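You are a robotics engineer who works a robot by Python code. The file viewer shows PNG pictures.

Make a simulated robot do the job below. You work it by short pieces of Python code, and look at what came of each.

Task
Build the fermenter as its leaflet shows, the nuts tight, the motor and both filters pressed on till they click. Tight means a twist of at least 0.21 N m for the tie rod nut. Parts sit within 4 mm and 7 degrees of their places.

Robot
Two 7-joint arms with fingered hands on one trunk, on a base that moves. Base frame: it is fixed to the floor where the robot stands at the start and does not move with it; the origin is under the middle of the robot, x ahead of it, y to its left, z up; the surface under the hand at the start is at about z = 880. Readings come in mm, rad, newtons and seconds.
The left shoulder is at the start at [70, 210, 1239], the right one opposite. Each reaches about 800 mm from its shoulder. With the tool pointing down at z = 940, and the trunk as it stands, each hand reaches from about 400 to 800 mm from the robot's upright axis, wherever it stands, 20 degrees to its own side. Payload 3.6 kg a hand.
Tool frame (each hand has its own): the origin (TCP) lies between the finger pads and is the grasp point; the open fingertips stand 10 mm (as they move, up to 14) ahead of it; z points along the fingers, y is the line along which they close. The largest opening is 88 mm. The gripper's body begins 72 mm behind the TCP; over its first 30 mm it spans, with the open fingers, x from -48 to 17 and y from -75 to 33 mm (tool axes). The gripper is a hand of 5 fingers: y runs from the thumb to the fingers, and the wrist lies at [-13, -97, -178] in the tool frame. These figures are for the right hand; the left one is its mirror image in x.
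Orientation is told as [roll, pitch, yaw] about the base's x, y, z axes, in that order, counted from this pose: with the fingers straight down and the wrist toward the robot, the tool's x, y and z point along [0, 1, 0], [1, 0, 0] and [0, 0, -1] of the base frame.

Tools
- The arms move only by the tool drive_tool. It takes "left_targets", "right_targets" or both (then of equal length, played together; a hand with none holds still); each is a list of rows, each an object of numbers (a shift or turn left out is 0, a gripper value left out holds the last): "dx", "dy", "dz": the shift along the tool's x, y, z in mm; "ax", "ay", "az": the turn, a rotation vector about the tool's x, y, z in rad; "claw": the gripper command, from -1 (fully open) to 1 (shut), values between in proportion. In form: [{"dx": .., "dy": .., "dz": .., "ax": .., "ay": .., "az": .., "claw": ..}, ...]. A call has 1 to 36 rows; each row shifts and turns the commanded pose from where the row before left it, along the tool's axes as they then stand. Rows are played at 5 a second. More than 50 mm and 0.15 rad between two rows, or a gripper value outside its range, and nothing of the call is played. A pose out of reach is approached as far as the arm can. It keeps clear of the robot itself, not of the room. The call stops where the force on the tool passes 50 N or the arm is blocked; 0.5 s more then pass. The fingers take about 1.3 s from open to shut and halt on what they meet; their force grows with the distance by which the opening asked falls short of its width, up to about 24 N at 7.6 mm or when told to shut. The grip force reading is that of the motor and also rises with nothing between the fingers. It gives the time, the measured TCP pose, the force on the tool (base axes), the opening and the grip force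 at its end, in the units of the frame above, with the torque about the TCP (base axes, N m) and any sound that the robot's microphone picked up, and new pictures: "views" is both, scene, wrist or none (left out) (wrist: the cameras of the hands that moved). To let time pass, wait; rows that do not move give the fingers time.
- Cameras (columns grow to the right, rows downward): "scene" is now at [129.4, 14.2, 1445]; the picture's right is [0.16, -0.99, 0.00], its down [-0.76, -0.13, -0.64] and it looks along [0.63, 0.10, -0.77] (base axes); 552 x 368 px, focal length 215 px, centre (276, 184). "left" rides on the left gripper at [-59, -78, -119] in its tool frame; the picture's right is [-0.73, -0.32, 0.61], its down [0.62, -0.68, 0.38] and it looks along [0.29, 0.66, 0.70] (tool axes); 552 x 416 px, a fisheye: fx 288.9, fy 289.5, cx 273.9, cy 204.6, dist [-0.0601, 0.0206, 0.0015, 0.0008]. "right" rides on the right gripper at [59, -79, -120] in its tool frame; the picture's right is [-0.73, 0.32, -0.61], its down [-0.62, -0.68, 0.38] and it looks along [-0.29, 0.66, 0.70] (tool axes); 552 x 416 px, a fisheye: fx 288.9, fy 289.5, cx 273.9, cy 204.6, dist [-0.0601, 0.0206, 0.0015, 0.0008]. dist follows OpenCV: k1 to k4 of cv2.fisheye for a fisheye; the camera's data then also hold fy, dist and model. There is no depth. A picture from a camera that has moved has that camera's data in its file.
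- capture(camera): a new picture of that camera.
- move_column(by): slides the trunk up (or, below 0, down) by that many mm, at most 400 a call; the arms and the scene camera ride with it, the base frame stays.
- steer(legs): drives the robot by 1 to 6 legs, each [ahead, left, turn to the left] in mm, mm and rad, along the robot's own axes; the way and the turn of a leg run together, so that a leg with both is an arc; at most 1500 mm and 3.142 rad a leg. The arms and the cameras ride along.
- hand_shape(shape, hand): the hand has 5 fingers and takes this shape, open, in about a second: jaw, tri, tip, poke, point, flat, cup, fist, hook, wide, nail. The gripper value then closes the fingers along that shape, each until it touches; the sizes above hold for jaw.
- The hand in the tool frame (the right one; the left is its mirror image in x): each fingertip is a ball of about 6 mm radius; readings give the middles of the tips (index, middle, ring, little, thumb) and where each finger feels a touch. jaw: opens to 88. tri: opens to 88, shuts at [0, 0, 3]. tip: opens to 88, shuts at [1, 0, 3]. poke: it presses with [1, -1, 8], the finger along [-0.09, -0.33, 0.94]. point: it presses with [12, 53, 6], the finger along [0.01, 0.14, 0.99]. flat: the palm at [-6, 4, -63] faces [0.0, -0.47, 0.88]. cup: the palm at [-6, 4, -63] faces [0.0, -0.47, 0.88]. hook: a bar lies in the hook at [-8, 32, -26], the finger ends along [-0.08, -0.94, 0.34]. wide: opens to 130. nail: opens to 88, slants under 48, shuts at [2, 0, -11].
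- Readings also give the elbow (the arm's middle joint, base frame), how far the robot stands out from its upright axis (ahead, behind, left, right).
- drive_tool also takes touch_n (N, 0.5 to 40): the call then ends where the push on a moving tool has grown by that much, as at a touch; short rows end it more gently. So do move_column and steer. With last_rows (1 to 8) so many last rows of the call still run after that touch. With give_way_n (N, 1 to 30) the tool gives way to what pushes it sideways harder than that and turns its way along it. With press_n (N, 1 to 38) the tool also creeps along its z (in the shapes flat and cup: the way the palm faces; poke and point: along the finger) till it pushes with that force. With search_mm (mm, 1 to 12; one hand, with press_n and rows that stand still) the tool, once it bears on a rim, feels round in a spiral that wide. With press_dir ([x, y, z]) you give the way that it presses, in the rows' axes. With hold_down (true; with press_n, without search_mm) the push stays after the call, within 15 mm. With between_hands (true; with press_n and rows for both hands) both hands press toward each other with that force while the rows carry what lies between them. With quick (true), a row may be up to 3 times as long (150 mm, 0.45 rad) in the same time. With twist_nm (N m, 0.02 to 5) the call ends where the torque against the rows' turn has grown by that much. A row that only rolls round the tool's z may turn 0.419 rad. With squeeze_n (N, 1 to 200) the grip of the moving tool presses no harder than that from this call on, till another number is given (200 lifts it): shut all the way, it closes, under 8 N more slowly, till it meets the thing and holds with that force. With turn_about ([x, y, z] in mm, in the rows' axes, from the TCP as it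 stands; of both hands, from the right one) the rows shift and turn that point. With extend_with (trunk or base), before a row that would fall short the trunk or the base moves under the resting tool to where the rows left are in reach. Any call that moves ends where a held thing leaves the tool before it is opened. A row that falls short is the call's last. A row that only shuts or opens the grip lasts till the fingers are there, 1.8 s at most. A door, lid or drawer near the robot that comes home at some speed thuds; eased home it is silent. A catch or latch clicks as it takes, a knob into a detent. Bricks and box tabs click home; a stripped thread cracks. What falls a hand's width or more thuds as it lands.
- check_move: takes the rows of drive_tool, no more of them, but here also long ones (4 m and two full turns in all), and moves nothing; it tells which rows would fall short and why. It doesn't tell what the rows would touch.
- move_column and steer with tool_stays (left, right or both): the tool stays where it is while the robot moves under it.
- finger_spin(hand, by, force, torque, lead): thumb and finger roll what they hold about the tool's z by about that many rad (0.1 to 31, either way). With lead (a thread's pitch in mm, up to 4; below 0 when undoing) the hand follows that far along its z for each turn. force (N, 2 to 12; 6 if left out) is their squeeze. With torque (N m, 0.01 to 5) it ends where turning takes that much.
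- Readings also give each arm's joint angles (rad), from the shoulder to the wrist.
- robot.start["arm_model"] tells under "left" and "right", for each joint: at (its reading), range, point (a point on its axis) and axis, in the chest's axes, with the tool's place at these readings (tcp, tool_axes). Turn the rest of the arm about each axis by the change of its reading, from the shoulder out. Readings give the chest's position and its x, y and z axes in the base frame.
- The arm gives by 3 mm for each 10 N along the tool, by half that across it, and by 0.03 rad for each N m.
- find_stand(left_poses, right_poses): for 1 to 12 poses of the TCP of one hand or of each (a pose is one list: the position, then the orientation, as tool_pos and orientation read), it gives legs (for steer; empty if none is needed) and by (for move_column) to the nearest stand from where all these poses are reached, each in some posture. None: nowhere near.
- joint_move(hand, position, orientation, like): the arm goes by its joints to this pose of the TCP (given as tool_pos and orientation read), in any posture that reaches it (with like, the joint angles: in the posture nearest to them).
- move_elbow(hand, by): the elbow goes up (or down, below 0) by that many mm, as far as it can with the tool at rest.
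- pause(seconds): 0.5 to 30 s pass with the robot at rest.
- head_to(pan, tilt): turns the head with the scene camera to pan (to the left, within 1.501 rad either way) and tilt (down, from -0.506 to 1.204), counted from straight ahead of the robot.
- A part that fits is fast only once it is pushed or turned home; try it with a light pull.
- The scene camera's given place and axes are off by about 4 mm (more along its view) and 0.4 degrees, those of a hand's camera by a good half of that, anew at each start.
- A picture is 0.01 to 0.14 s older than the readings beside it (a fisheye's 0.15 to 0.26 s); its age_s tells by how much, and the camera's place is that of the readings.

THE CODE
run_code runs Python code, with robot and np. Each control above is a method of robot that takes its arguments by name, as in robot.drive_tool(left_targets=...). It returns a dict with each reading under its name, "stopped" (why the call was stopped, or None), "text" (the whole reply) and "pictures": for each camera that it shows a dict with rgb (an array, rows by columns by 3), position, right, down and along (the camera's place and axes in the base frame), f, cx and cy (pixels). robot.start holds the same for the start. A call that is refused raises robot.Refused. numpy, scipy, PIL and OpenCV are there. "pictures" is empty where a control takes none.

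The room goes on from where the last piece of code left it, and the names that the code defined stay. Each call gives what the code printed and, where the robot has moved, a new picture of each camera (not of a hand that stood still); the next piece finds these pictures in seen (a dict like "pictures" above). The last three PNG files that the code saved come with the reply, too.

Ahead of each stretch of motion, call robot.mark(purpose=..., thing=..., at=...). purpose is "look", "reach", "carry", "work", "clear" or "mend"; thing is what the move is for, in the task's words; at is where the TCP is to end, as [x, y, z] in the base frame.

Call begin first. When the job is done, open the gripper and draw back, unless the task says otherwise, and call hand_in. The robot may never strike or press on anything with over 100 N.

Request:
begin()

```text
The code runs in /workdir/runs/start0.
time: 0.0
left_tool_pos: [365.7, 280.2, 1218.0]
left_orientation: [-0.002, 0.001, -0.002]
left_force: [0.0, 1.6, -0.4]
left_wrist_torque: [0.01, 0.03, -0.03]
left_grip_width: 87.7
left_gripper_force: 0.0
left_shape: jaw
left_fingertips: [[-5.1, 48.9, 2.5], [9.4, 50.6, 3.0], [22.7, 50.0, -0.2], [35.4, 48.0, -16.5], [-0.2, -49.9, 0.7]]
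left_joint angles: [0.374, 2.059, 0.117, 2.419, 1.765, -1.103, 0.899]
left_elbow: [44.5, 482.8, 1384.9]
right_tool_pos: [477.8, -36.3, 1148.2]
right_orientation: [-0.002, -0.001, 0.001]
right_force: [0.1, 0.1, 0.4]
right_wrist_torque: [0.01, 0.0, 0.0]
right_grip_width: 87.7
right_gripper_force: 0.1
right_shape: jaw
right_fingertips: [[4.5, 49.8, 2.4], [-8.6, 50.2, 2.0], [-22.6, 50.2, -0.7], [-35.8, 48.0, -15.4], [-0.4, -49.7, 1.0]]
right_joint angles: [2.512, 0.284, -2.292, 2.054, 1.546, -0.885, 1.672]
right_elbow: [264.4, -277.1, 1473.3]
trunk travel left (down, up): [-775.0, 165.0]
robot x, y, heading: [0.5, -2.8, 0.004]
stands out: [542.0, 267.0, 559.0, 343.0]
chest position: [1.8, 1.2, 1239.3]
chest axes: [[1.0, 0.0, -0.0018], [0.0, 1.0, -0.001], [0.0018, 0.001, 1.0]]
head pan, tilt: [0.164, 0.871]
at 0 s; pictures: scene, right, left
```

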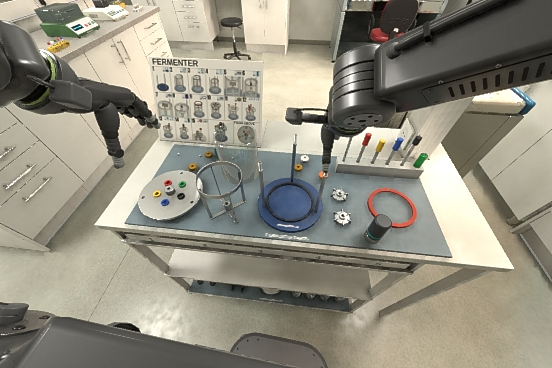

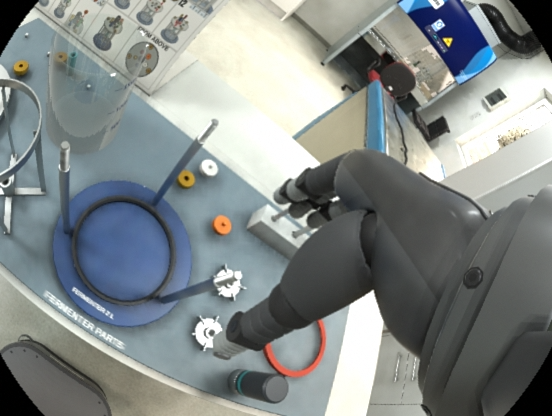

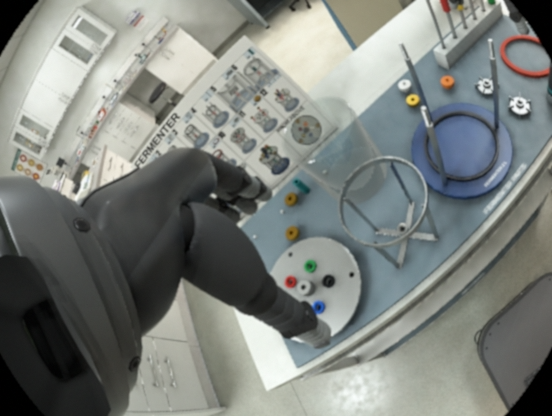

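```python
import cv2, os, json
from PIL import Image
print(robot.start.keys())
for k,v in robot.start['pictures'].items():
    print(k, {kk:(vv if kk!='rgb' else vv.shape) for kk,vv in v.items()})
print(robot.start['arm_model'])
def crop(p, box, s, name):
    im = p['rgb'] if isinstance(p,dict) else p
    x0,y0,x1,y1 = box
    c = im[y0:y1,x0:x1]
    c = cv2.resize(c,None,fx=s,fy=s,interpolation=cv2.INTER_CUBIC)
    Image.fromarray(c).save(name)
P0 = robot.start['pictures']
crop(P0['scene'],(140,50,280,160),8,'a.png')
crop(P0['scene'],(120,120,460,270),4,'b.png')
crop(P0['left'],(130,20,360,230),5,'c.png')
print(os.getcwd(), os.listdir('.'))
```

```text
dict_keys(['stopped', 'text', 'time', 'left_tool_pos', 'left_orientation', 'left_force', 'left_wrist_torque', 'left_grip_width', 'left_gripper_force', 'left_shape', 'left_fingertips', 'left_joint angles', 'left_elbow', 'right_tool_pos', 'right_orientation', 'right_force', 'right_wrist_torque', 'right_grip_width', 'right_gripper_force', 'right_shape', 'right_fingertips', 'right_joint angles', 'right_elbow', 'trunk travel left (down, up)', 'robot x, y, heading', 'stands out', 'chest position', 'chest axes', 'head pan, tilt', 'pictures', 'arm_model'])
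scene {'position': array([ 129.4,   14.2, 1445. ]), 'right': array([ 1.630e-01, -9.866e-01,  7.000e-04]), 'down': array([-0.7556, -0.1253, -0.643 ]), 'along': array([ 0.6345,  0.1043, -0.7659]), 'f': 215.0, 'cx': 276.0, 'cy': 184.0, 'age_s': 0.114, 'rgb': (368, 552, 3)}
right {'position': array([ 399.1,   23.4, 1267.9]), 'right': array([ 0.3227, -0.7257,  0.6077]), 'down': array([-0.6821, -0.6234, -0.3823]), 'along': array([ 0.6562, -0.2911, -0.6961]), 'f': 288.9, 'cx': 273.9, 'cy': 204.6, 'fy': 289.5, 'dist': array([-0.0601,  0.0206,  0.0015,  0.0008]), 'model': 'fisheye', 'age_s': 0.195, 'rgb': (416, 552, 3)}
left {'position': array([ 288.1,  223.4, 1339.8]), 'right': array([-0.3235, -0.7261, -0.6067]), 'down': array([-0.6811,  0.6238, -0.3835]), 'along': array([ 0.6569,  0.2891, -0.6963]), 'f': 288.9, 'cx': 273.9, 'cy': 204.6, 'fy': 289.5, 'dist': array([-0.0601,  0.0206,  0.0015,  0.0008]), 'model': 'fisheye', 'age_s': 0.24, 'rgb': (416, 552, 3)}
{'left': {'at': [0.37263, 2.05896, 0.11764, 2.41885, 1.76488, -1.10252, 0.89815], 'range': [[-1.15192, 2.96706], [-0.40143, 2.56563], [-2.56563, 2.56563], [0.03491, 2.51327], [-2.86234, 2.86234], [-1.41372, 1.41372], [-3.00197, 3.00197]], 'point': [[67.8, 141.1, 0.4], [67.8, 209.0, 0.5], [52.0, 290.2, 40.7], [40.9, 478.2, 148.1], [123.6, 428.8, 164.3], [265.2, 290.5, 159.5], [298.4, 290.5, 115.7]], 'axis': [[0.0, -1.0, -0.001], [0.9307, -0.0004, 0.3658], [0.1716, -0.8827, -0.4375], [0.4301, 0.4666, -0.7728], [-0.715, 0.6987, 0.024], [-0.6238, -0.622, -0.4733], [-0.6045, 0.0001, 0.7966]], 'slides': [False, False, False, False, False, False, False], 'tcp': [362.6, 277.9, -18.0], 'tool_axes': [[0.0012, 1.0, 0.0008], [1.0, -0.0012, 0.0033], [0.0033, 0.0008, -1.0]]}, 'right': {'at': [2.51188, 0.28519, -2.29109, 2.05425, 1.54689,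 -0.88418, 1.67255], 'range': [[-1.15192, 2.96706], [-0.40143, 2.56563], [-2.56563, 2.56563], [0.03491, 2.51327], [-2.86234, 2.86234], [-1.41372, 1.41372], [-3.00197, 3.00197]], 'point': [[67.8, -143.7, 0.1], [67.8, -211.6, 0.0], [119.6, -237.6, 71.5], [259.9, -277.1, 231.9], [313.2, -202.9, 197.6], [376.6, -50.4, 88.3], [409.9, -50.4, 44.5]], 'axis': [[0.0, -1.0, -0.001], [0.8092, 0.0006, -0.5875], [0.5638, -0.2822, 0.7762], [-0.4992, 0.6323, 0.5924], [0.3205, 0.7699, -0.5518], [0.7929, 0.1006, 0.601], [0.604, 0.0007, -0.797]], 'slides': [False, False, False, False, False, False, False], 'tcp': [474.0, -37.7, -89.2], 'tool_axes': [[0.0003, 1.0, 0.0011], [1.0, -0.0003, 0.0028], [0.0028, 0.0011, -1.0]]}}
/workdir/runs/start0 ['now.json', '.link', '.new', 'a.png', '.mark', 'c.png', '.shown', 'printed.txt', 'pics', 'b.png']
at 0 s; pictures: a.png, b.png, c.png
```

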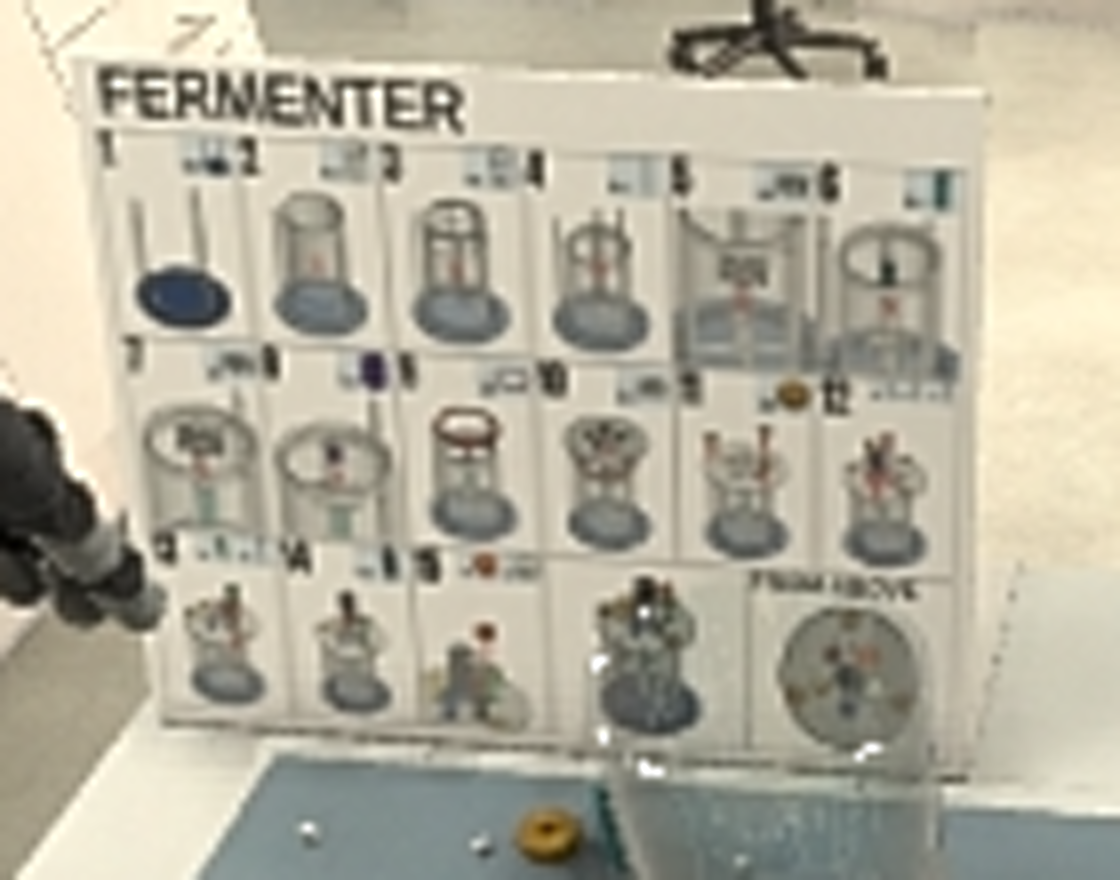

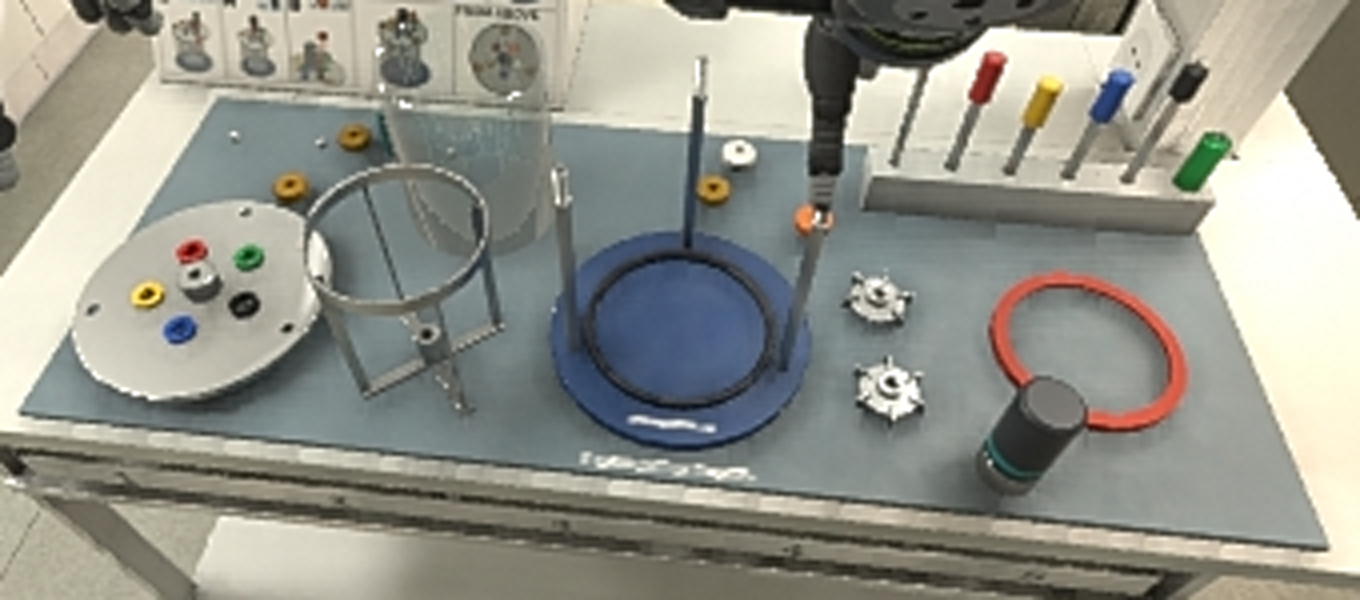

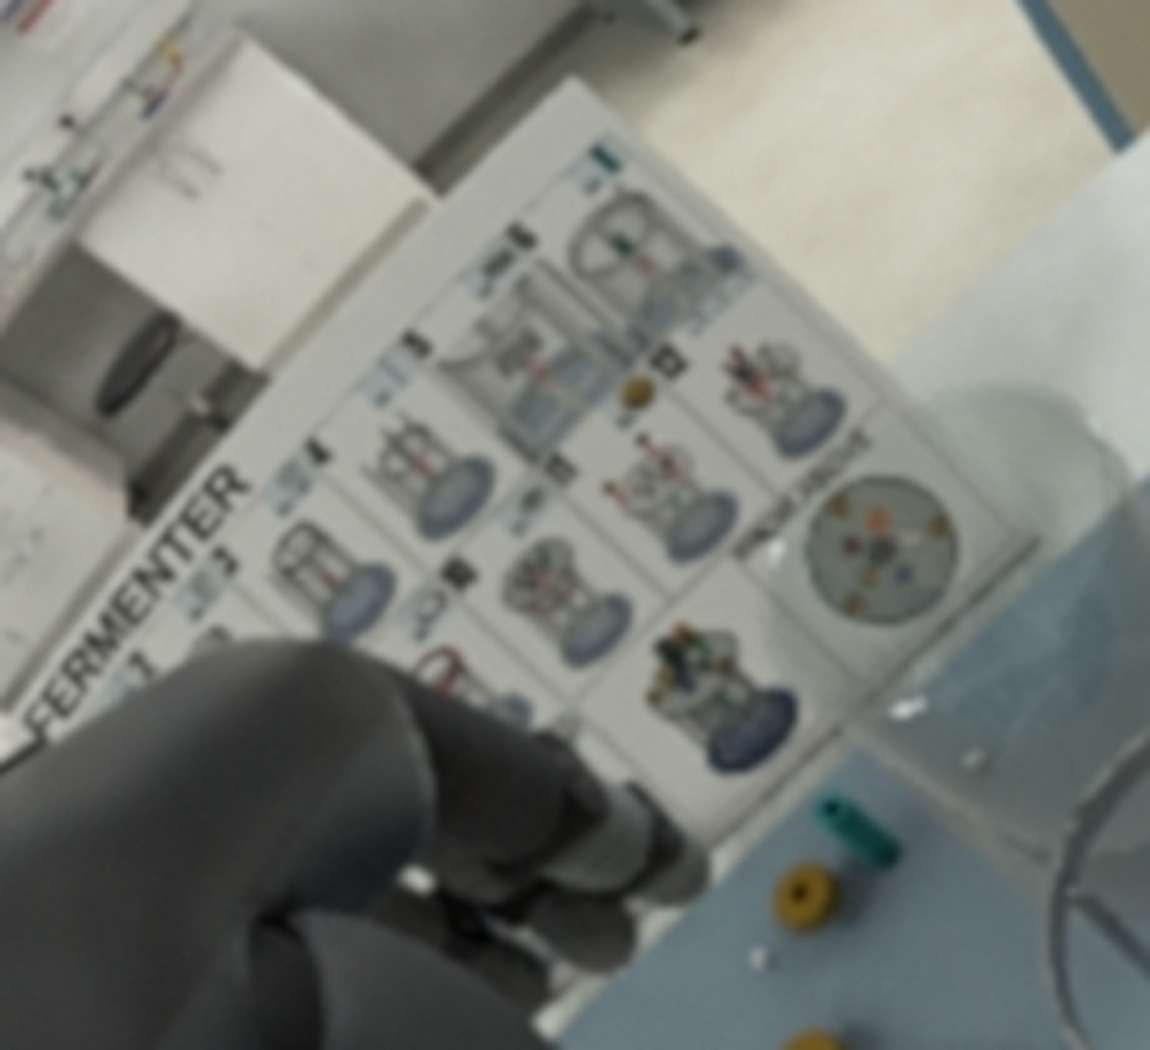

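```python
from scipy.spatial.transform import Rotation as Rot
from scipy.optimize import least_squares
np.set_printoptions(precision=2,suppress=True,linewidth=160)
def camR(p):
    R=np.array([p['right'],p['down'],p['along']],float).T
    u,s,vt=np.linalg.svd(R); return u@vt
def proj(p,X):
    X=np.atleast_2d(np.array(X,float))
    c=(X-np.array(p['position']))@camR(p)
    if 'dist' in p:
        r=np.hypot(c[:,0],c[:,1]); th=np.arctan2(r,c[:,2]); k=p['dist']
        td=th*(1+k[0]*th**2+k[1]*th**4+k[2]*th**6+k[3]*th**8)
        s=td/np.maximum(r,1e-9)
        return np.c_[p['f']*c[:,0]*s+p['cx'],p['fy']*c[:,1]*s+p['cy']]
    return np.c_[p['f']*c[:,0]/c[:,2]+p['cx'],p['f']*c[:,1]/c[:,2]+p['cy']]
def ray(p,uv):
    u,v=uv
    if 'dist' in p:
        x=(u-p['cx'])/p['f']; y=(v-p['cy'])/p['fy']; td=np.hypot(x,y); k=p['dist']; th=td
        for _ in range(20):
            th=td/(1+k[0]*th**2+k[1]*th**4+k[2]*th**6+k[3]*th**8)
        s=np.sin(th)/max(td,1e-9)
        d=np.array([x*s,y*s,np.cos(th)])
    else:
        d=np.array([(u-p['cx'])/p['f'],(v-p['cy'])/p['f'],1.]); d/=np.linalg.norm(d)
    return camR(p)@d
def onz(p,uv,z):
    d=ray(p,uv); o=np.array(p['position']); return o+d*(z-o[2])/d[2]
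def tri(obs):
    A=np.zeros((3,3)); b=np.zeros(3)
    for p,uv in obs:
        d=ray(p,uv); M=np.eye(3)-np.outer(d,d); A+=M; b+=M@np.array(p['position'])
    X=np.linalg.solve(A,b)
    return X,[np.round(proj(p,X)[0]-np.array(uv),1).tolist() for p,uv in obs]
def gcrop(p, box, s, name, step=10, pts=None, grid=True, gain=None):
    im = p['rgb'] if isinstance(p,dict) else p
    x0,y0,x1,y1 = box
    c = im[y0:y1,x0:x1]
    c = cv2.resize(c,None,fx=s,fy=s,interpolation=cv2.INTER_CUBIC).copy()
    if gain: c=np.clip(255*(c/255.)**gain,0,255).astype(np.uint8)
    if grid:
        for x in range((x0+step-1)//step*step,x1,step):
            X=int((x-x0+.5)*s); cv2.line(c,(X,0),(X,8),(255,255,0),1); cv2.putText(c,str(x),(X-12,20),0,0.38,(255,0,0),1)
            for y in range((y0+step-1)//step*step,y1,step):
                cv2.circle(c,(X,int((y-y0+.5)*s)),1,(255,0,255),-1)
        for y in range((y0+step-1)//step*step,y1,step):
            Y=int((y-y0+.5)*s); cv2.line(c,(0,Y),(8,Y),(255,255,0),1); cv2.putText(c,str(y),(10,Y+4),0,0.38,(255,0,0),1)
    if pts is not None:
        for u,v in proj(p,pts):
            cv2.circle(c,(int((u-x0+.5)*s),int((v-y0+.5)*s)),1,(0,255,0),-1)
    Image.fromarray(c).save(name)
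gcrop(P0['right'],(0,0,280,220),4,'a.png',20)
gcrop(P0['right'],(0,170,340,416),4,'b.png',20)
gcrop(P0['left'],(240,0,552,350),3,'c.png',20)
```

```text
at 0 s; pictures: a.png, b.png, c.png
```

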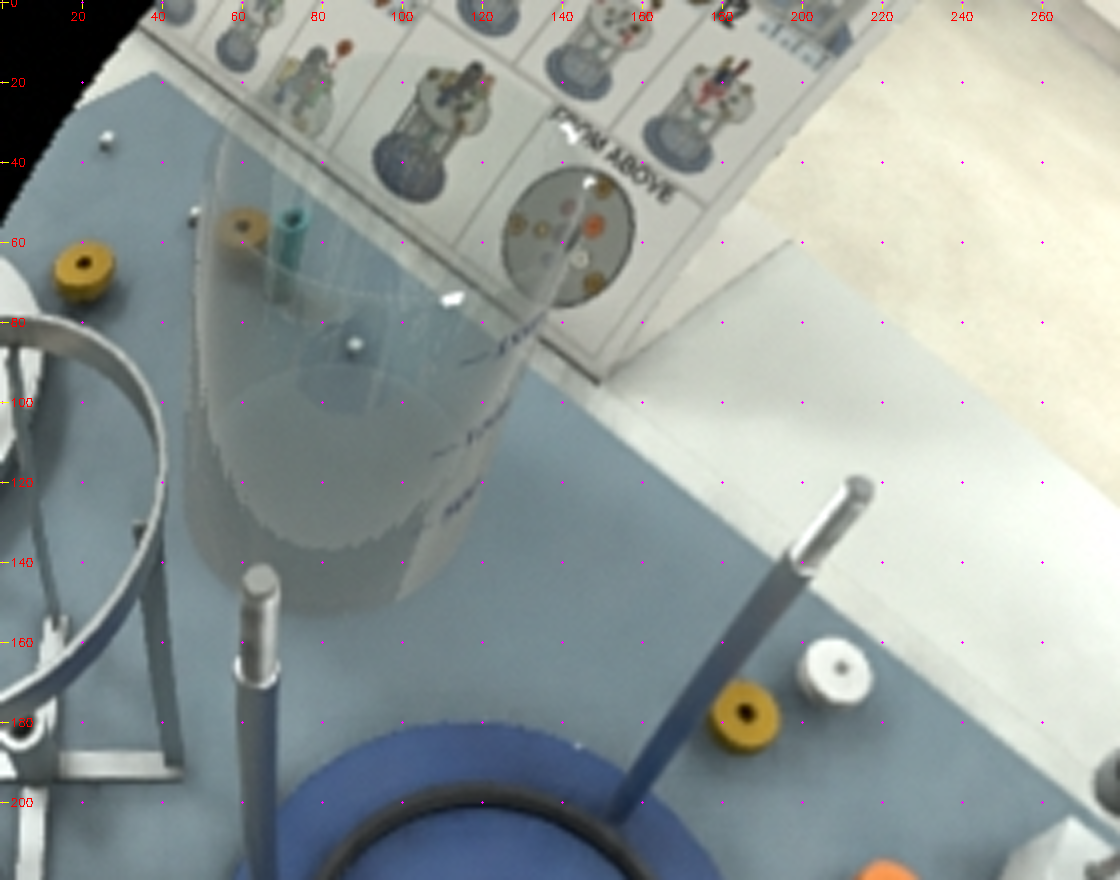

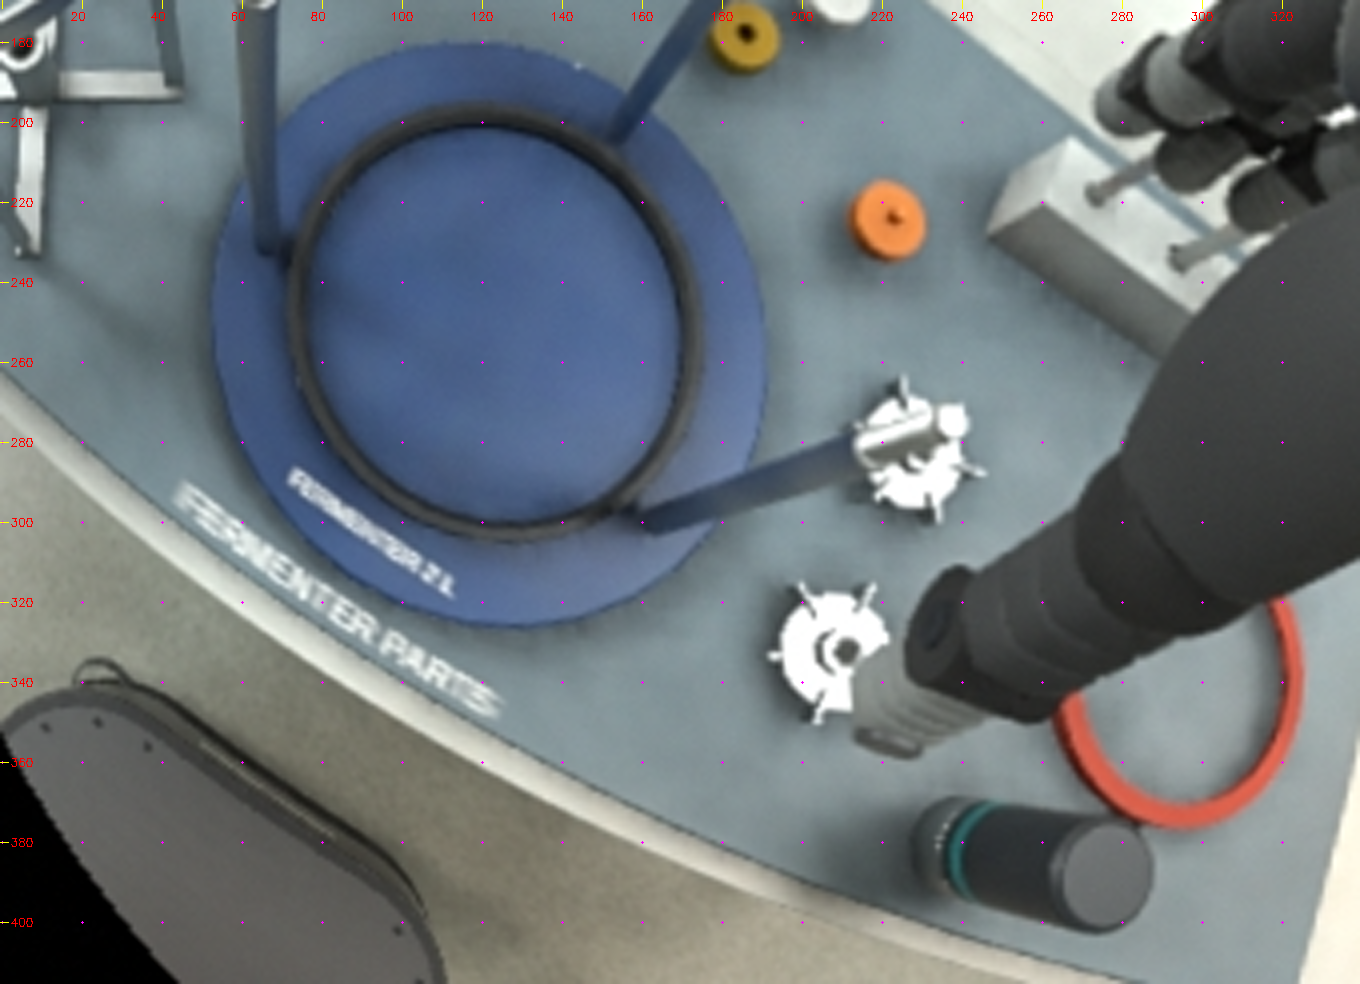

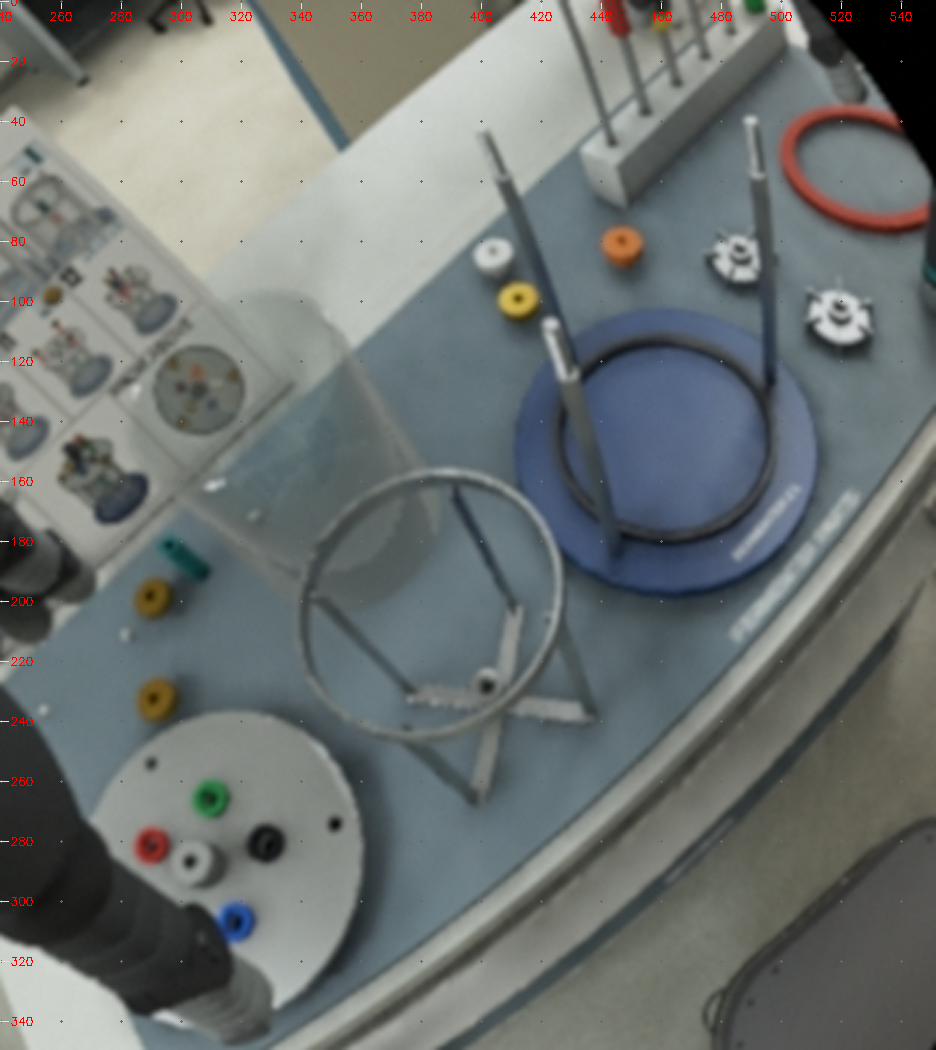

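```python
S,Rr,L=P0['scene'],P0['right'],P0['left']
def sb(u,v): return (120+(u+.5)/4-.5,120+(v+.5)/4-.5)
def sa(u,v): return (140+(u+.5)/8-.5,50+(v+.5)/8-.5)
def ra(u,v): return ((u+.5)/4-.5,(v+.5)/4-.5)
def rb(u,v): return ((u+.5)/4-.5,170+(v+.5)/4-.5)
def lc(u,v): return (240+(u+.5)/3-.5,(v+.5)/3-.5)
T={'rod far top':[(S,sb(702,60)),(Rr,ra(860,487)),(L,lc(485,133))],
'rod left top':[(S,sb(560,173)),(Rr,ra(261,579)),(L,lc(551,323))],
'rod right top':[(Rr,rb(951,420)),(L,lc(751,120))],
'rod far sh':[(S,sb(699,97)),(Rr,ra(802,562)),(L,lc(503,178))],
'rod left sh':[(S,sb(563,203)),(Rr,ra(257,672)),(L,lc(570,376))],
'rod far bot':[(S,sb(690,244)),(Rr,rb(619,135)),],
'rod left bot':[(S,sb(574,349)),(Rr,rb(267,246)),(L,lc(615,550))],
'rod right bot':[(S,sb(785,367)),(Rr,rb(652,521)),(L,lc(770,382))],
'nut1':[(S,sb(713,186)),(Rr,ra(746,712)),(L,lc(518,298))],
'nut2':[(S,sb(353,134)),(Rr,ra(242,226)),(L,lc(151,596))],
'nut3':[(S,sb(290,184)),(Rr,ra(85,262)),(L,lc(155,698))],
'white':[(S,sb(740,148)),(Rr,ra(842,667)),(L,lc(492,250))],
'orange':[(Rr,rb(895,217)),(L,lc(622,238))],
'teal':[(Rr,ra(293,216)),(L,lc(169,545))],
'imp2':[(S,sb(891,380)),(Rr,rb(846,650)),(L,lc(841,303))],
'imp1':[(S,sb(881,289)),(L,lc(741,248))],
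'cage hub':[(S,sb(427,333)),(Rr,rb(20,45)),(L,lc(487,686))],
'plate hub':[(S,sb(196,274)),(L,lc(189,862))],
'dot1':[(S,sb(234,135)),(Rr,ra(107,138)),(L,lc(43,709))],
'dot2':[(S,sb(321,142)),(Rr,ra(195,213)),(L,lc(126,635))],
'dot3':[(S,sb(450,150)),(Rr,ra(355,343)),(L,lc(254,516))],
'leaf BR':[(S,sb(566,107)),(Rr,ra(600,380)),(L,lc(293,385))],
'leaf TR':[(S,sa(987,92)),(L,lc(16,107))],
'motor top':[(S,sb(1052,403)),(Rr,rb(1105,873))],
'rackFL':[(S,sb(863,207)),(Rr,rb(988,233)),(L,lc(625,207))],
'rackFLtop':[(S,sb(870,175)),(Rr,rb(1040,200)),(L,lc(620,172))],
}
for k,v in T.items():
    X,e=tri(v); print(k,X,e)
for n,uv in dict(matFL=(22,413),matFR=(1327,547),matBL=(222,98),leafBL=(160,80),gasket=(1088,350)).items():
    print(n,onz(S,sb(*uv),880))
```

```text
rod far top [ 607.59   39.22 1083.19] [[0.4, 0.8], [-0.0, -2.5], [0.1, -0.2]]
rod left top [ 485.78  112.15 1086.4 ] [[0.1, -0.3], [1.6, -3.6], [2.4, 1.9]]
rod right top [ 499.55  -51.28 1079.69] [[0.8, -5.5], [2.9, 1.1]]
rod far sh [ 608.65   39.21 1050.62] [[0.4, 0.7], [0.3, -3.2], [0.7, 0.2]]
rod left sh [ 485.05  112.01 1056.93] [[-0.0, 0.9], [1.2, -5.2], [1.8, 0.0]]
rod far bot [582.77  35.94 924.73] [[0.1, 0.0], [-0.3, -0.2]]
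rod left bot [485.   112.2  897.96] [[0.0, 0.4], [0.6, -4.7], [2.7, 0.9]]
rod right bot [496.39 -45.64 892.77] [[-0.7, 0.9], [0.7, -4.4], [2.5, -0.5]]
nut1 [677.57  25.06 893.67] [[-0.1, 0.9], [0.9, -3.1], [1.2, 0.0]]
nut2 [683.63 364.63 901.41] [[-0.2, 0.6], [1.0, -1.8], [0.8, -0.0]]
nut3 [610.74 394.66 903.23] [[-0.2, 0.6], [0.9, -1.8], [0.9, 0.0]]
white [726.36   5.22 897.09] [[-0.1, 1.1], [1.1, -3.1], [1.0, -0.1]]
orange [654.26 -68.33 892.12] [[0.8, -2.5], [1.7, 1.0]]
teal [683.25 328.67 927.97] [[0.5, -0.8], [0.6, 0.5]]
imp2 [ 490.41 -121.87  906.63] [[-0.3, 0.4], [-0.0, -3.8], [2.4, -0.0]]
imp1 [ 585.2  -120.31  893.21] [[-0.2, 0.5], [-0.4, -0.8]]
cage hub [465.49 218.64 920.52] [[-0.1, 0.6], [0.8, -4.0], [2.2, 0.4]]
plate hub [491.05 414.17 921.57] [[-0.1, 0.1], [0.0, -0.3]]
dot1 [672.39 481.36 894.06] [[-0.4, 0.4], [1.2, -1.8], [1.3, 0.3]]
dot2 [677.78 397.18 892.47] [[-0.4, 0.5], [1.2, -1.8], [1.2, 0.1]]
dot3 [688.33 273.93 889.92] [[-0.2, 0.8], [1.1, -2.1], [0.9, -0.1]]
leaf BR [787.52 187.92 868.73] [[-0.9, 1.2], [1.9, -1.4], [0.5, -0.9]]
leaf TR [ 941.08  195.06 1136.73] [[0.1, 0.7], [-0.8, -0.5]]
motor top [ 441.13 -201.35  981.08] [[0.0, -0.0], [-0.0, 0.0]]
rackFL [ 692.77 -111.6   873.41] [[-0.1, 1.0], [0.6, -3.6], [1.5, -0.2]]
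rackFLtop [ 686.54 -108.76  918.01] [[0.0, 1.4], [-0.4, -2.7], [0.3, -1.3]]
matFL [374.87 509.66 880.  ]
matFR [ 424.69 -413.21  880.  ]
matBL [739.08 529.84 880.  ]
leafBL [755.61 606.52 880.  ]
gasket [ 563.22 -283.5   880.  ]
at 0 s; pictures: none, as the robot has not moved
```

```python
gcrop(S,(310,100,520,280),6,'a.png',20,grid=False)
gcrop(S,(120,125,270,240),8,'b.png',10)
gcrop(S,(100,220,520,330),3,'c.png',20,grid=False,gain=0.7)
```

```text
at 0 s; pictures: a.png, b.png, c.png
```

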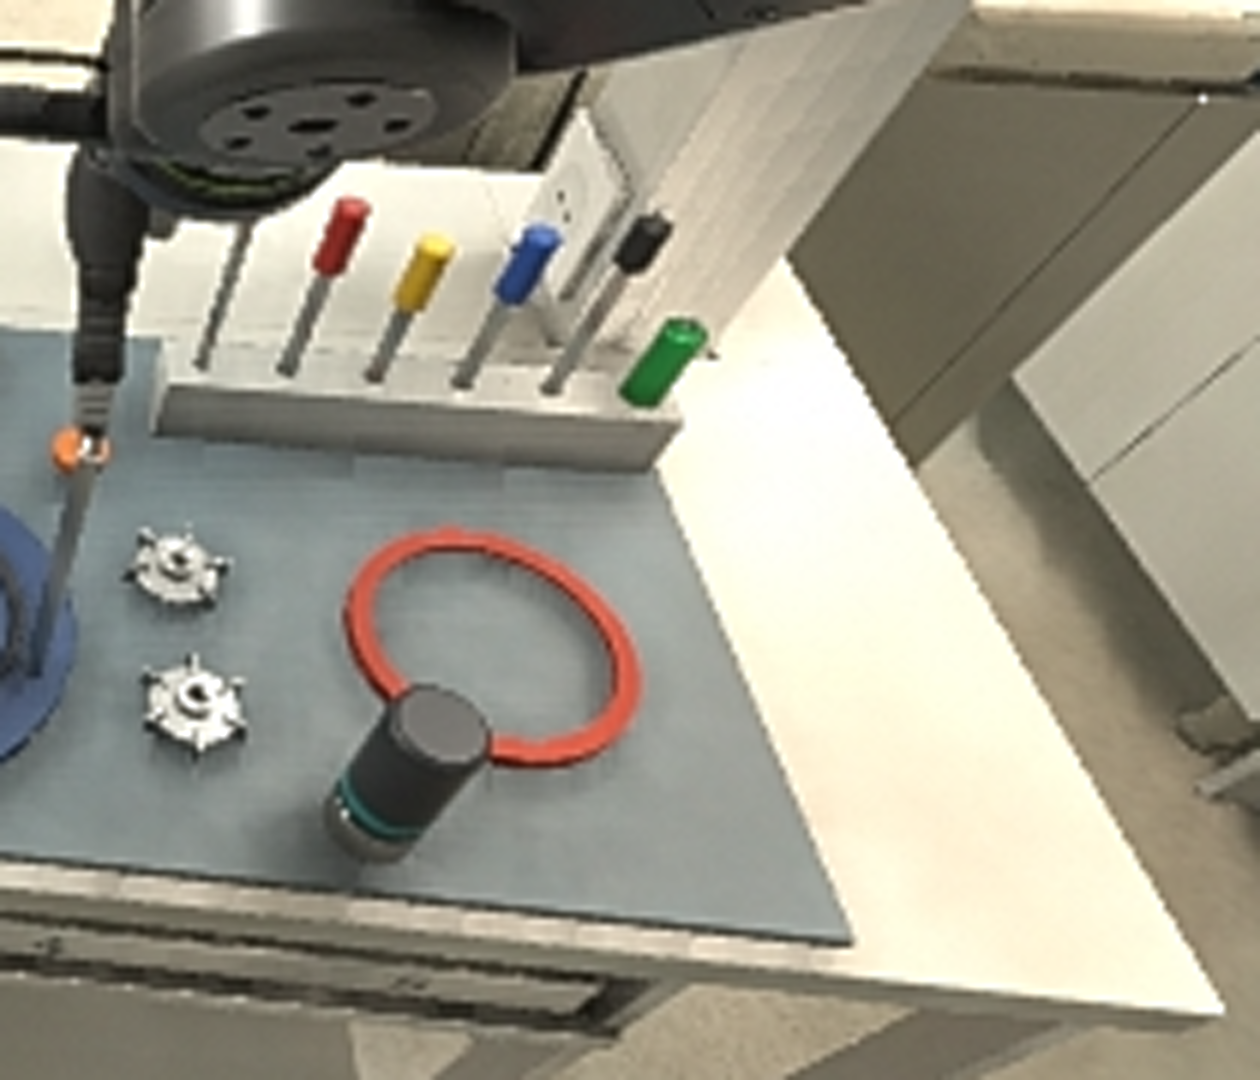

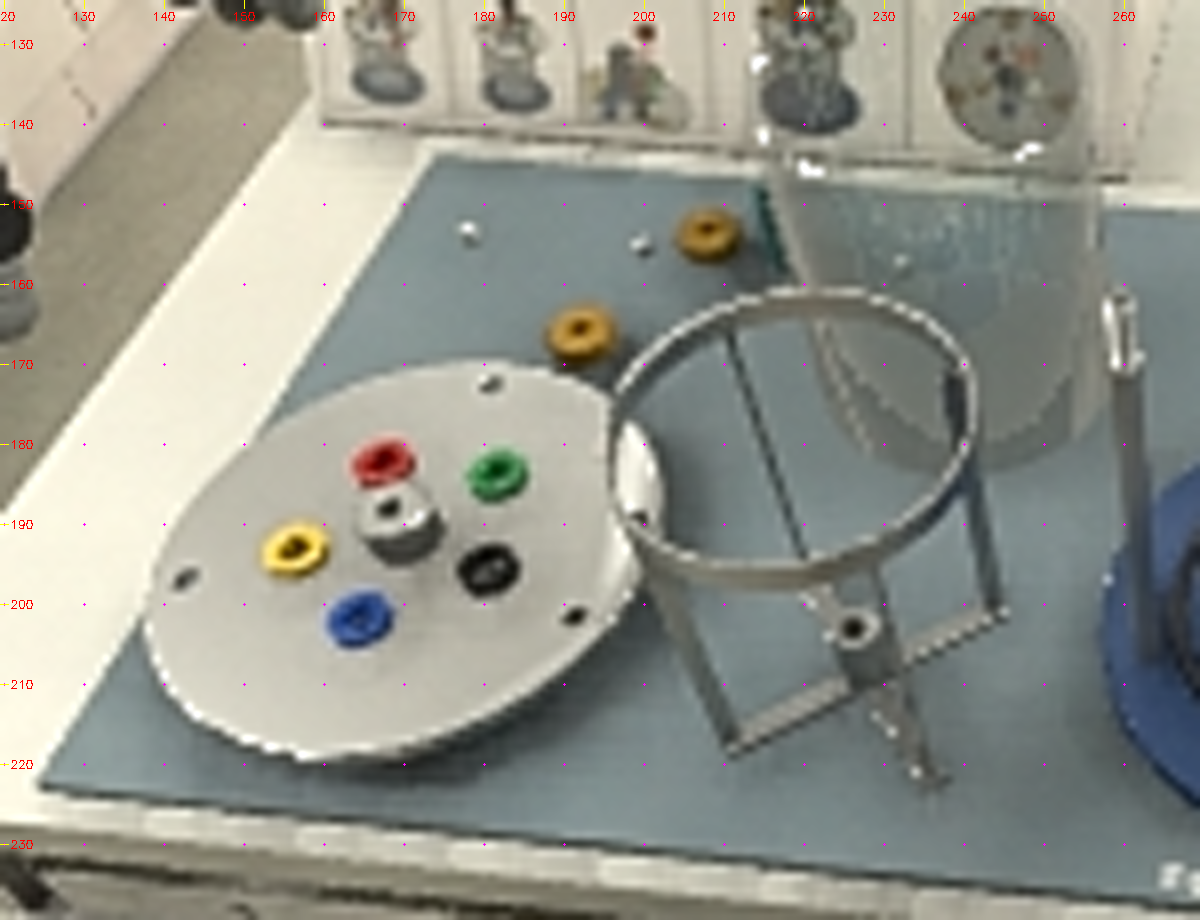

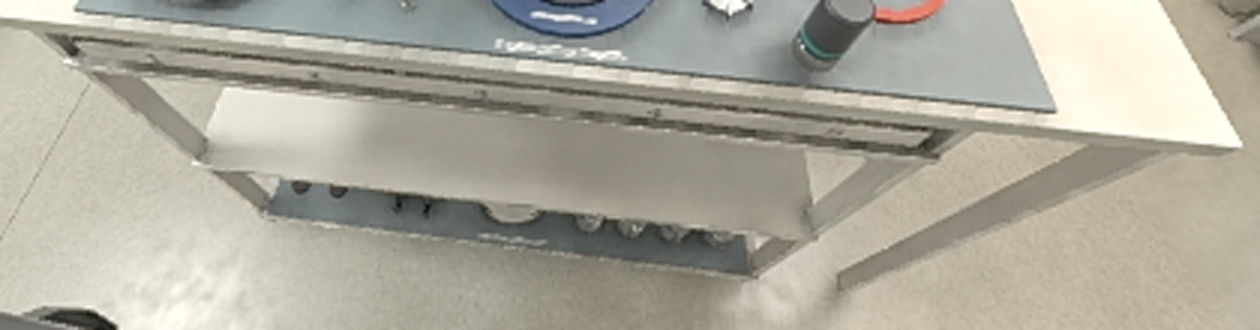

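```python
R0=np.array([[0,1,0],[1,0,0],[0,0,-1.]]).T
def o2R(o): return Rot.from_euler('xyz',o).as_matrix()@R0
def R2o(R): return Rot.from_matrix(R@R0.T).as_euler('xyz')
def RY(yaw,pitch=0,roll=0): return o2R(np.radians([roll,pitch,yaw]))
st=dict(robot.start)
def pose(h): return np.array(st[h+'_tool_pos'],float), o2R(st[h+'_orientation'])
MOUNT={}
for h in ('left','right'):
    p,R=pose(h); c=P0[h]
    MOUNT[h]=(R.T@(c['position']-p), R.T@camR(c)); print(h,MOUNT[h][0],MOUNT[h][1].T)
def vcam(h,p,R):
    c=dict(P0[h]); Rc=R@MOUNT[h][1]
    c.update(position=p+R@MOUNT[h][0],right=Rc[:,0],down=Rc[:,1],along=Rc[:,2]); return c
def leafpts(x,ab):
    o=np.array([x[0],x[1],878.]); ex=np.array([np.sin(x[2]),-np.cos(x[2]),0]); nb=np.array([np.cos(x[2]),np.sin(x[2]),0])
    ey=np.array([0,0,np.cos(x[3])])+nb*np.sin(x[3])
    return np.array([o+ex*a*x[4]+ey*b*x[5] for a,b in ab])
uv=np.array([sa(158,722),sa(968,778),sa(987,92),sa(72,58)])
f=lambda x: np.r_[(proj(S,leafpts(x,[(0,0),(1,0),(1,1),(0,1)]))-uv).ravel(),(proj(L,leafpts(x,[(1,0),(1,1)]))-np.array([lc(293,385),lc(16,107)])).ravel()]
r=least_squares(f,[755,606,0.05,0.3,420,300]); LF=r.x; print(LF,r.fun); print(leafpts(LF,[(0,0),(1,0),(1,1),(0,1)]))
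maskL=np.zeros((416,552),np.uint8)
cv2.fillPoly(maskL,[np.array([(0,176),(40,180),(62,212),(110,180),(160,152),(195,146),(240,166),(272,186),(270,205),(245,218),(262,265),(310,300),(334,335),(318,350),(262,320),(190,265),(150,340),(200,360),(225,416),(0,416)])],1)
yy,xx=np.mgrid[:416,:552]; maskL[np.hypot(xx-274,yy-205)>292]=1
G=leafpts(LF,[(a,b) for a in np.linspace(0,1,13) for b in np.linspace(0,.88,9)])
best=[]
for x in (520,560,600,640):
  for y in (300,350,400,450,500,550):
    for z in (1050,1100,1150):
      for yaw in (0,15,30,45,60,75):
        for pit in (-30,-15,0,15):
          for rol in (-20,0,20):
            c=vcam('left',np.array([x,y,z]),RY(yaw,pit,rol)); u=proj(c,G).round().astype(int)
            ok=(u[:,0]>=0)&(u[:,0]<552)&(u[:,1]>=0)&(u[:,1]<416)
            vis=np.sum(maskL[u[ok,1],u[ok,0]]==0)/len(G)
            area=cv2.contourArea(cv2.convexHull(u.astype(np.int32)))
            best.append((round(vis,2),int(area),x,y,z,yaw,pit,rol))
for thr in (0.99,0.95,0.88):
    print(sorted([b for b in best if b[0]>=thr],key=lambda b:-b[1])[:8])
```

```text
left [ -57.2   -77.61 -121.61] [[-0.73 -0.32  0.61]
 [ 0.62 -0.68  0.38]
 [ 0.29  0.66  0.7 ]]
right [  59.54  -78.52 -119.9 ] [[-0.73  0.32 -0.61]
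 [-0.62 -0.68  0.38]
 [-0.29  0.66  0.7 ]]
[758.06 611.12   0.05   0.53 423.45 302.77] [-0.22 -0.29 -1.05  0.52 -0.6   1.03  0.22 -0.16  0.53 -1.13 -0.62 -0.39]
[[ 758.06  611.12  878.  ]
 [ 778.09  188.14  878.  ]
 [ 930.48  195.35 1139.52]
 [ 910.45  618.33 1139.52]]
[(np.float64(0.99), 59953, 640, 550, 1050, 15, -15, -20), (np.float64(0.99), 57570, 640, 300, 1050, 60, -30, -20), (np.float64(0.99), 52752, 640, 300, 1100, 45, -30, 0), (np.float64(1.0), 51912, 640, 300, 1100, 60, -30, -20), (np.float64(0.99), 51155, 600, 550, 1050, 15, -15, -20), (np.float64(0.99), 51010, 640, 350, 1150, 60, 15, -20), (np.float64(0.99), 50217, 600, 300, 1050, 60, -30, -20), (np.float64(0.99), 49053, 600, 300, 1100, 60, 0, -20)]
[(np.float64(0.96), 60159, 640, 300, 1050, 60, -15, -20), (np.float64(0.95), 60085, 640, 500, 1100, 30, 0, -20), (np.float64(0.99), 59953, 640, 550, 1050, 15, -15, -20), (np.float64(0.97), 58139, 640, 300, 1050, 45, -30, 0), (np.float64(0.99), 57570, 640, 300, 1050, 60, -30, -20), (np.float64(0.97), 57338, 640, 300, 1100, 75, 0, -20), (np.float64(0.96), 54993, 600, 400, 1100, 30, -15, 0), (np.float64(0.95), 54715, 600, 400, 1100, 45, 0, -20)]
[(np.float64(0.88), 70233, 640, 350, 1050, 45, -30, 0), (np.float64(0.91), 69863, 640, 350, 1050, 60, -15, -20), (np.float64(0.9), 68563, 640, 350, 1050, 60, -30, -20), (np.float64(0.91), 68344, 640, 450, 1050, 30, -15, -20), (np.float64(0.88), 67019, 640, 400, 1100, 60, 15, -20), (np.float64(0.91), 65853, 640, 300, 1050, 75, -15, -20), (np.float64(0.91), 65847, 640, 400, 1100, 60, 0, -20), (np.float64(0.88), 65471, 640, 300, 1050, 60, -30, 0)]
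at 0 s; pictures: none, as the robot has not moved
```

```python
from scipy.spatial.transform import Slerp
PICS=[]   # (label, cam, pic, tool pose)
def keep(r,label=''):
    for k in r:
        if k not in('pictures','text'): st[k]=r[k]
    for cam,p in r.get('pictures',{}).items():
        p=dict(p); p['cam']=cam; p['label']=label; p['id']=len(PICS)
        if cam in('left','right'): p['tp'],p['tR']=pose(cam); p['tips']=st.get(cam+'_fingertips')
        PICS.append(p)
    return r
keep(robot.start,'start')
def snap(cam,n=1,label=''):
    ims=[]
    for i in range(n):
        r=robot.capture(camera=cam); ims.append(r['pictures'][cam]['rgb'].astype(np.float32))
    keep(r,label); p=PICS[-1]; p['f32']=np.mean(ims,0); p['rgb']=np.clip(p['f32']+.5,0,255).astype(np.uint8); return p
def rows_from(p0,R0_,poses,claws=None):
    rows=[]; p,R=p0,R0_
    for i,(q,Q) in enumerate(poses):
        d=R.T@(q-p); a=Rot.from_matrix(R.T@Q).as_rotvec()
        row=dict(dx=float(d[0]),dy=float(d[1]),dz=float(d[2]),ax=float(a[0]),ay=float(a[1]),az=float(a[2]))
        if claws is not None and claws[i] is not None: row['claw']=float(np.clip(claws[i],-1,1))
        rows.append(row); p,R=q,Q
    return rows
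def path(p0,R0_,wps,v=38,w=0.12,blend=25,n=None,ease=True):
    # polyline in position/rotation, corners rounded, eased at both ends
    P=[np.array(p0,float)]+[np.array(a,float) for a,b in wps]; Rs=[R0_]
    for a,b in wps: Rs.append(Rs[-1] if b is None else b)
    seg=[max(np.linalg.norm(P[i+1]-P[i])/v,np.linalg.norm(Rot.from_matrix(Rs[i].T@Rs[i+1]).as_rotvec())/w,1e-6) for i in range(len(wps))]
    T=np.r_[0,np.cumsum(seg)]; sl=Slerp(T,Rot.from_matrix(Rs)); P=np.array(P)
    lin=lambda t: np.array([np.interp(t,T,P[:,k]) for k in range(3)]).T
    if n is None: n=max(1,int(np.ceil(T[-1]+(1.5 if ease and T[-1]>1 else 0))))
    wt=np.ones(n)
    if ease and n>=3: wt[0]=.5; wt[-1]=.35
    if ease and n>=6: wt[1]=.85; wt[-2]=.7
    ts=np.cumsum(wt)/wt.sum()*T[-1]; ts[-1]=T[-1]; out=[]
    for t in ts:
        hb=min(blend/v,t,T[-1]-t)
        out.append((lin(t+np.linspace(-hb,hb,9)).mean(0),sl(min(t,T[-1])).as_matrix()))
    return out
def show(r,h=None):
    for hh in ([h] if h else ['left','right']):
        print(hh,'pos',r[hh+'_tool_pos'],'ori',np.degrees(r[hh+'_orientation']).round(1),'F',r[hh+'_force'],'T',r[hh+'_wrist_torque'],'w',r[hh+'_grip_width'],'gf',r[hh+'_gripper_force'])
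    known=('time','left_','right_','trunk','robot x','stands','chest','head','at ')
    ex=[l for l in r['text'].split('\n') if l.strip() and not l.startswith(known)]
    print('t',r.get('time'),'stopped:',r['stopped'],ex)
def mkrows(h,wps,claw=None,claw0=None,hold=0,**kw):
    p,R=pose(h); ps=path(p,R,wps,**kw); cl=None
    if claw is not None:
        cl=[claw]*len(ps) if claw0 is None else list(np.linspace(claw0,claw,len(ps)+1)[1:])
    return rows_from(p,R,ps,cl)+[dict(dx=0.)]*hold
def go(h,wps,claw=None,claw0=None,hold=0,v=38,w=0.12,blend=25,n=None,ease=True,label='',quiet=False,**kw):
    rows=mkrows(h,wps,claw,claw0,hold,v=v,w=w,blend=blend,n=n,ease=ease)
    r=keep(robot.drive_tool(**{h+'_targets':rows},**kw),label)
    if not quiet: show(r,h)
    return r
def chk(h,wps,**kw):
    r=robot.check_move(**{h+'_targets':mkrows(h,wps,**kw)}); print(r['text'][:700]); return r
wp=[((610,320,1115),RY(45,-22,0))]
chk('left',wp)
```

```text
every row is in reach
left fingertips at the last pose, as now bent (base frame): [[646.0, 349.0, 1134.0], [637.0, 359.0, 1134.0], [627.0, 369.0, 1136.0], [612.0, 372.0, 1150.0], [578.0, 287.0, 1098.0]]
at 0 s; pictures: scene
```

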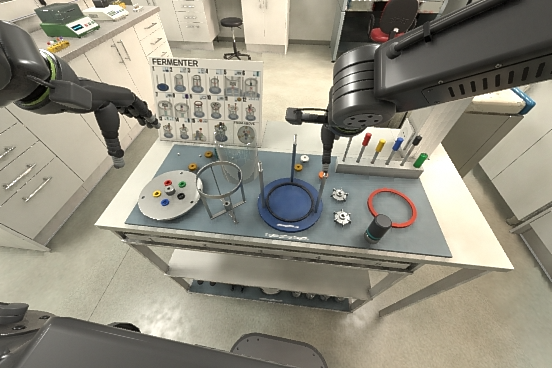

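```python
S0=snap('scene',6,'start'); L0=snap('left',6,'start'); Rr0=snap('right',6,'start')
for p in (S0,L0,Rr0): print(p['position'],p['right'],p['along'],p.get('tp'))
robot.mark(purpose='look',thing='leaflet',at=[610,320,1115])
r=go('left',wp)
L1=snap('left',10,'leaflet')
print(L1['position'],L1['tp'],L1['tR'].T@(L1['position']-L1['tp']))
def rect(p,a0,a1,b0,b1,s,src=None):
    W=int((a1-a0)*LF[4]*s); H=int((b1-b0)*LF[5]*s)
    A,B=np.meshgrid(np.linspace(a0,a1,W),np.linspace(b1,b0,H))
    q=leafpts(LF,[(0,0),(1,0),(0,1)]); X=q[0]+A.reshape(-1,1)*(q[1]-q[0])+B.reshape(-1,1)*(q[2]-q[0])
    u=proj(p,X).astype(np.float32).reshape(H,W,2)
    return np.clip(cv2.remap(p['f32'] if src is None else src,u[...,0],u[...,1],cv2.INTER_LANCZOS4),0,255).astype(np.uint8)
Image.fromarray(rect(L1,-.05,1.05,-.05,1.05,3)).save('a.png')
```

```text
[ 129.4   14.2 1445. ] [ 0.16 -0.99  0.  ] [ 0.63  0.1  -0.77] None
[ 288.1  223.4 1339.8] [-0.32 -0.73 -0.61] [ 0.66  0.29 -0.7 ] [ 365.7  280.2 1218. ]
[ 399.1   23.4 1267.9] [ 0.32 -0.73  0.61] [ 0.66 -0.29 -0.7 ] [ 477.8  -36.3 1148.2]
left pos [611.8, 319.3, 1115.8] ori [  0.1 -22.2  45. ] F [0.1, 0.2, 0.2] T [-0.01, 0.02, 0.02] w 87.8 gf 0.0
t 3.1 stopped: None ["left joints allow a turn about the tool's z of: [1.222, -0.175]"]
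[ 570.6  196.5 1197.7] [ 611.8  319.3 1115.8] [ -57.39  -76.51 -119.74]
at 3 s; pictures: scene, left, a.png
```

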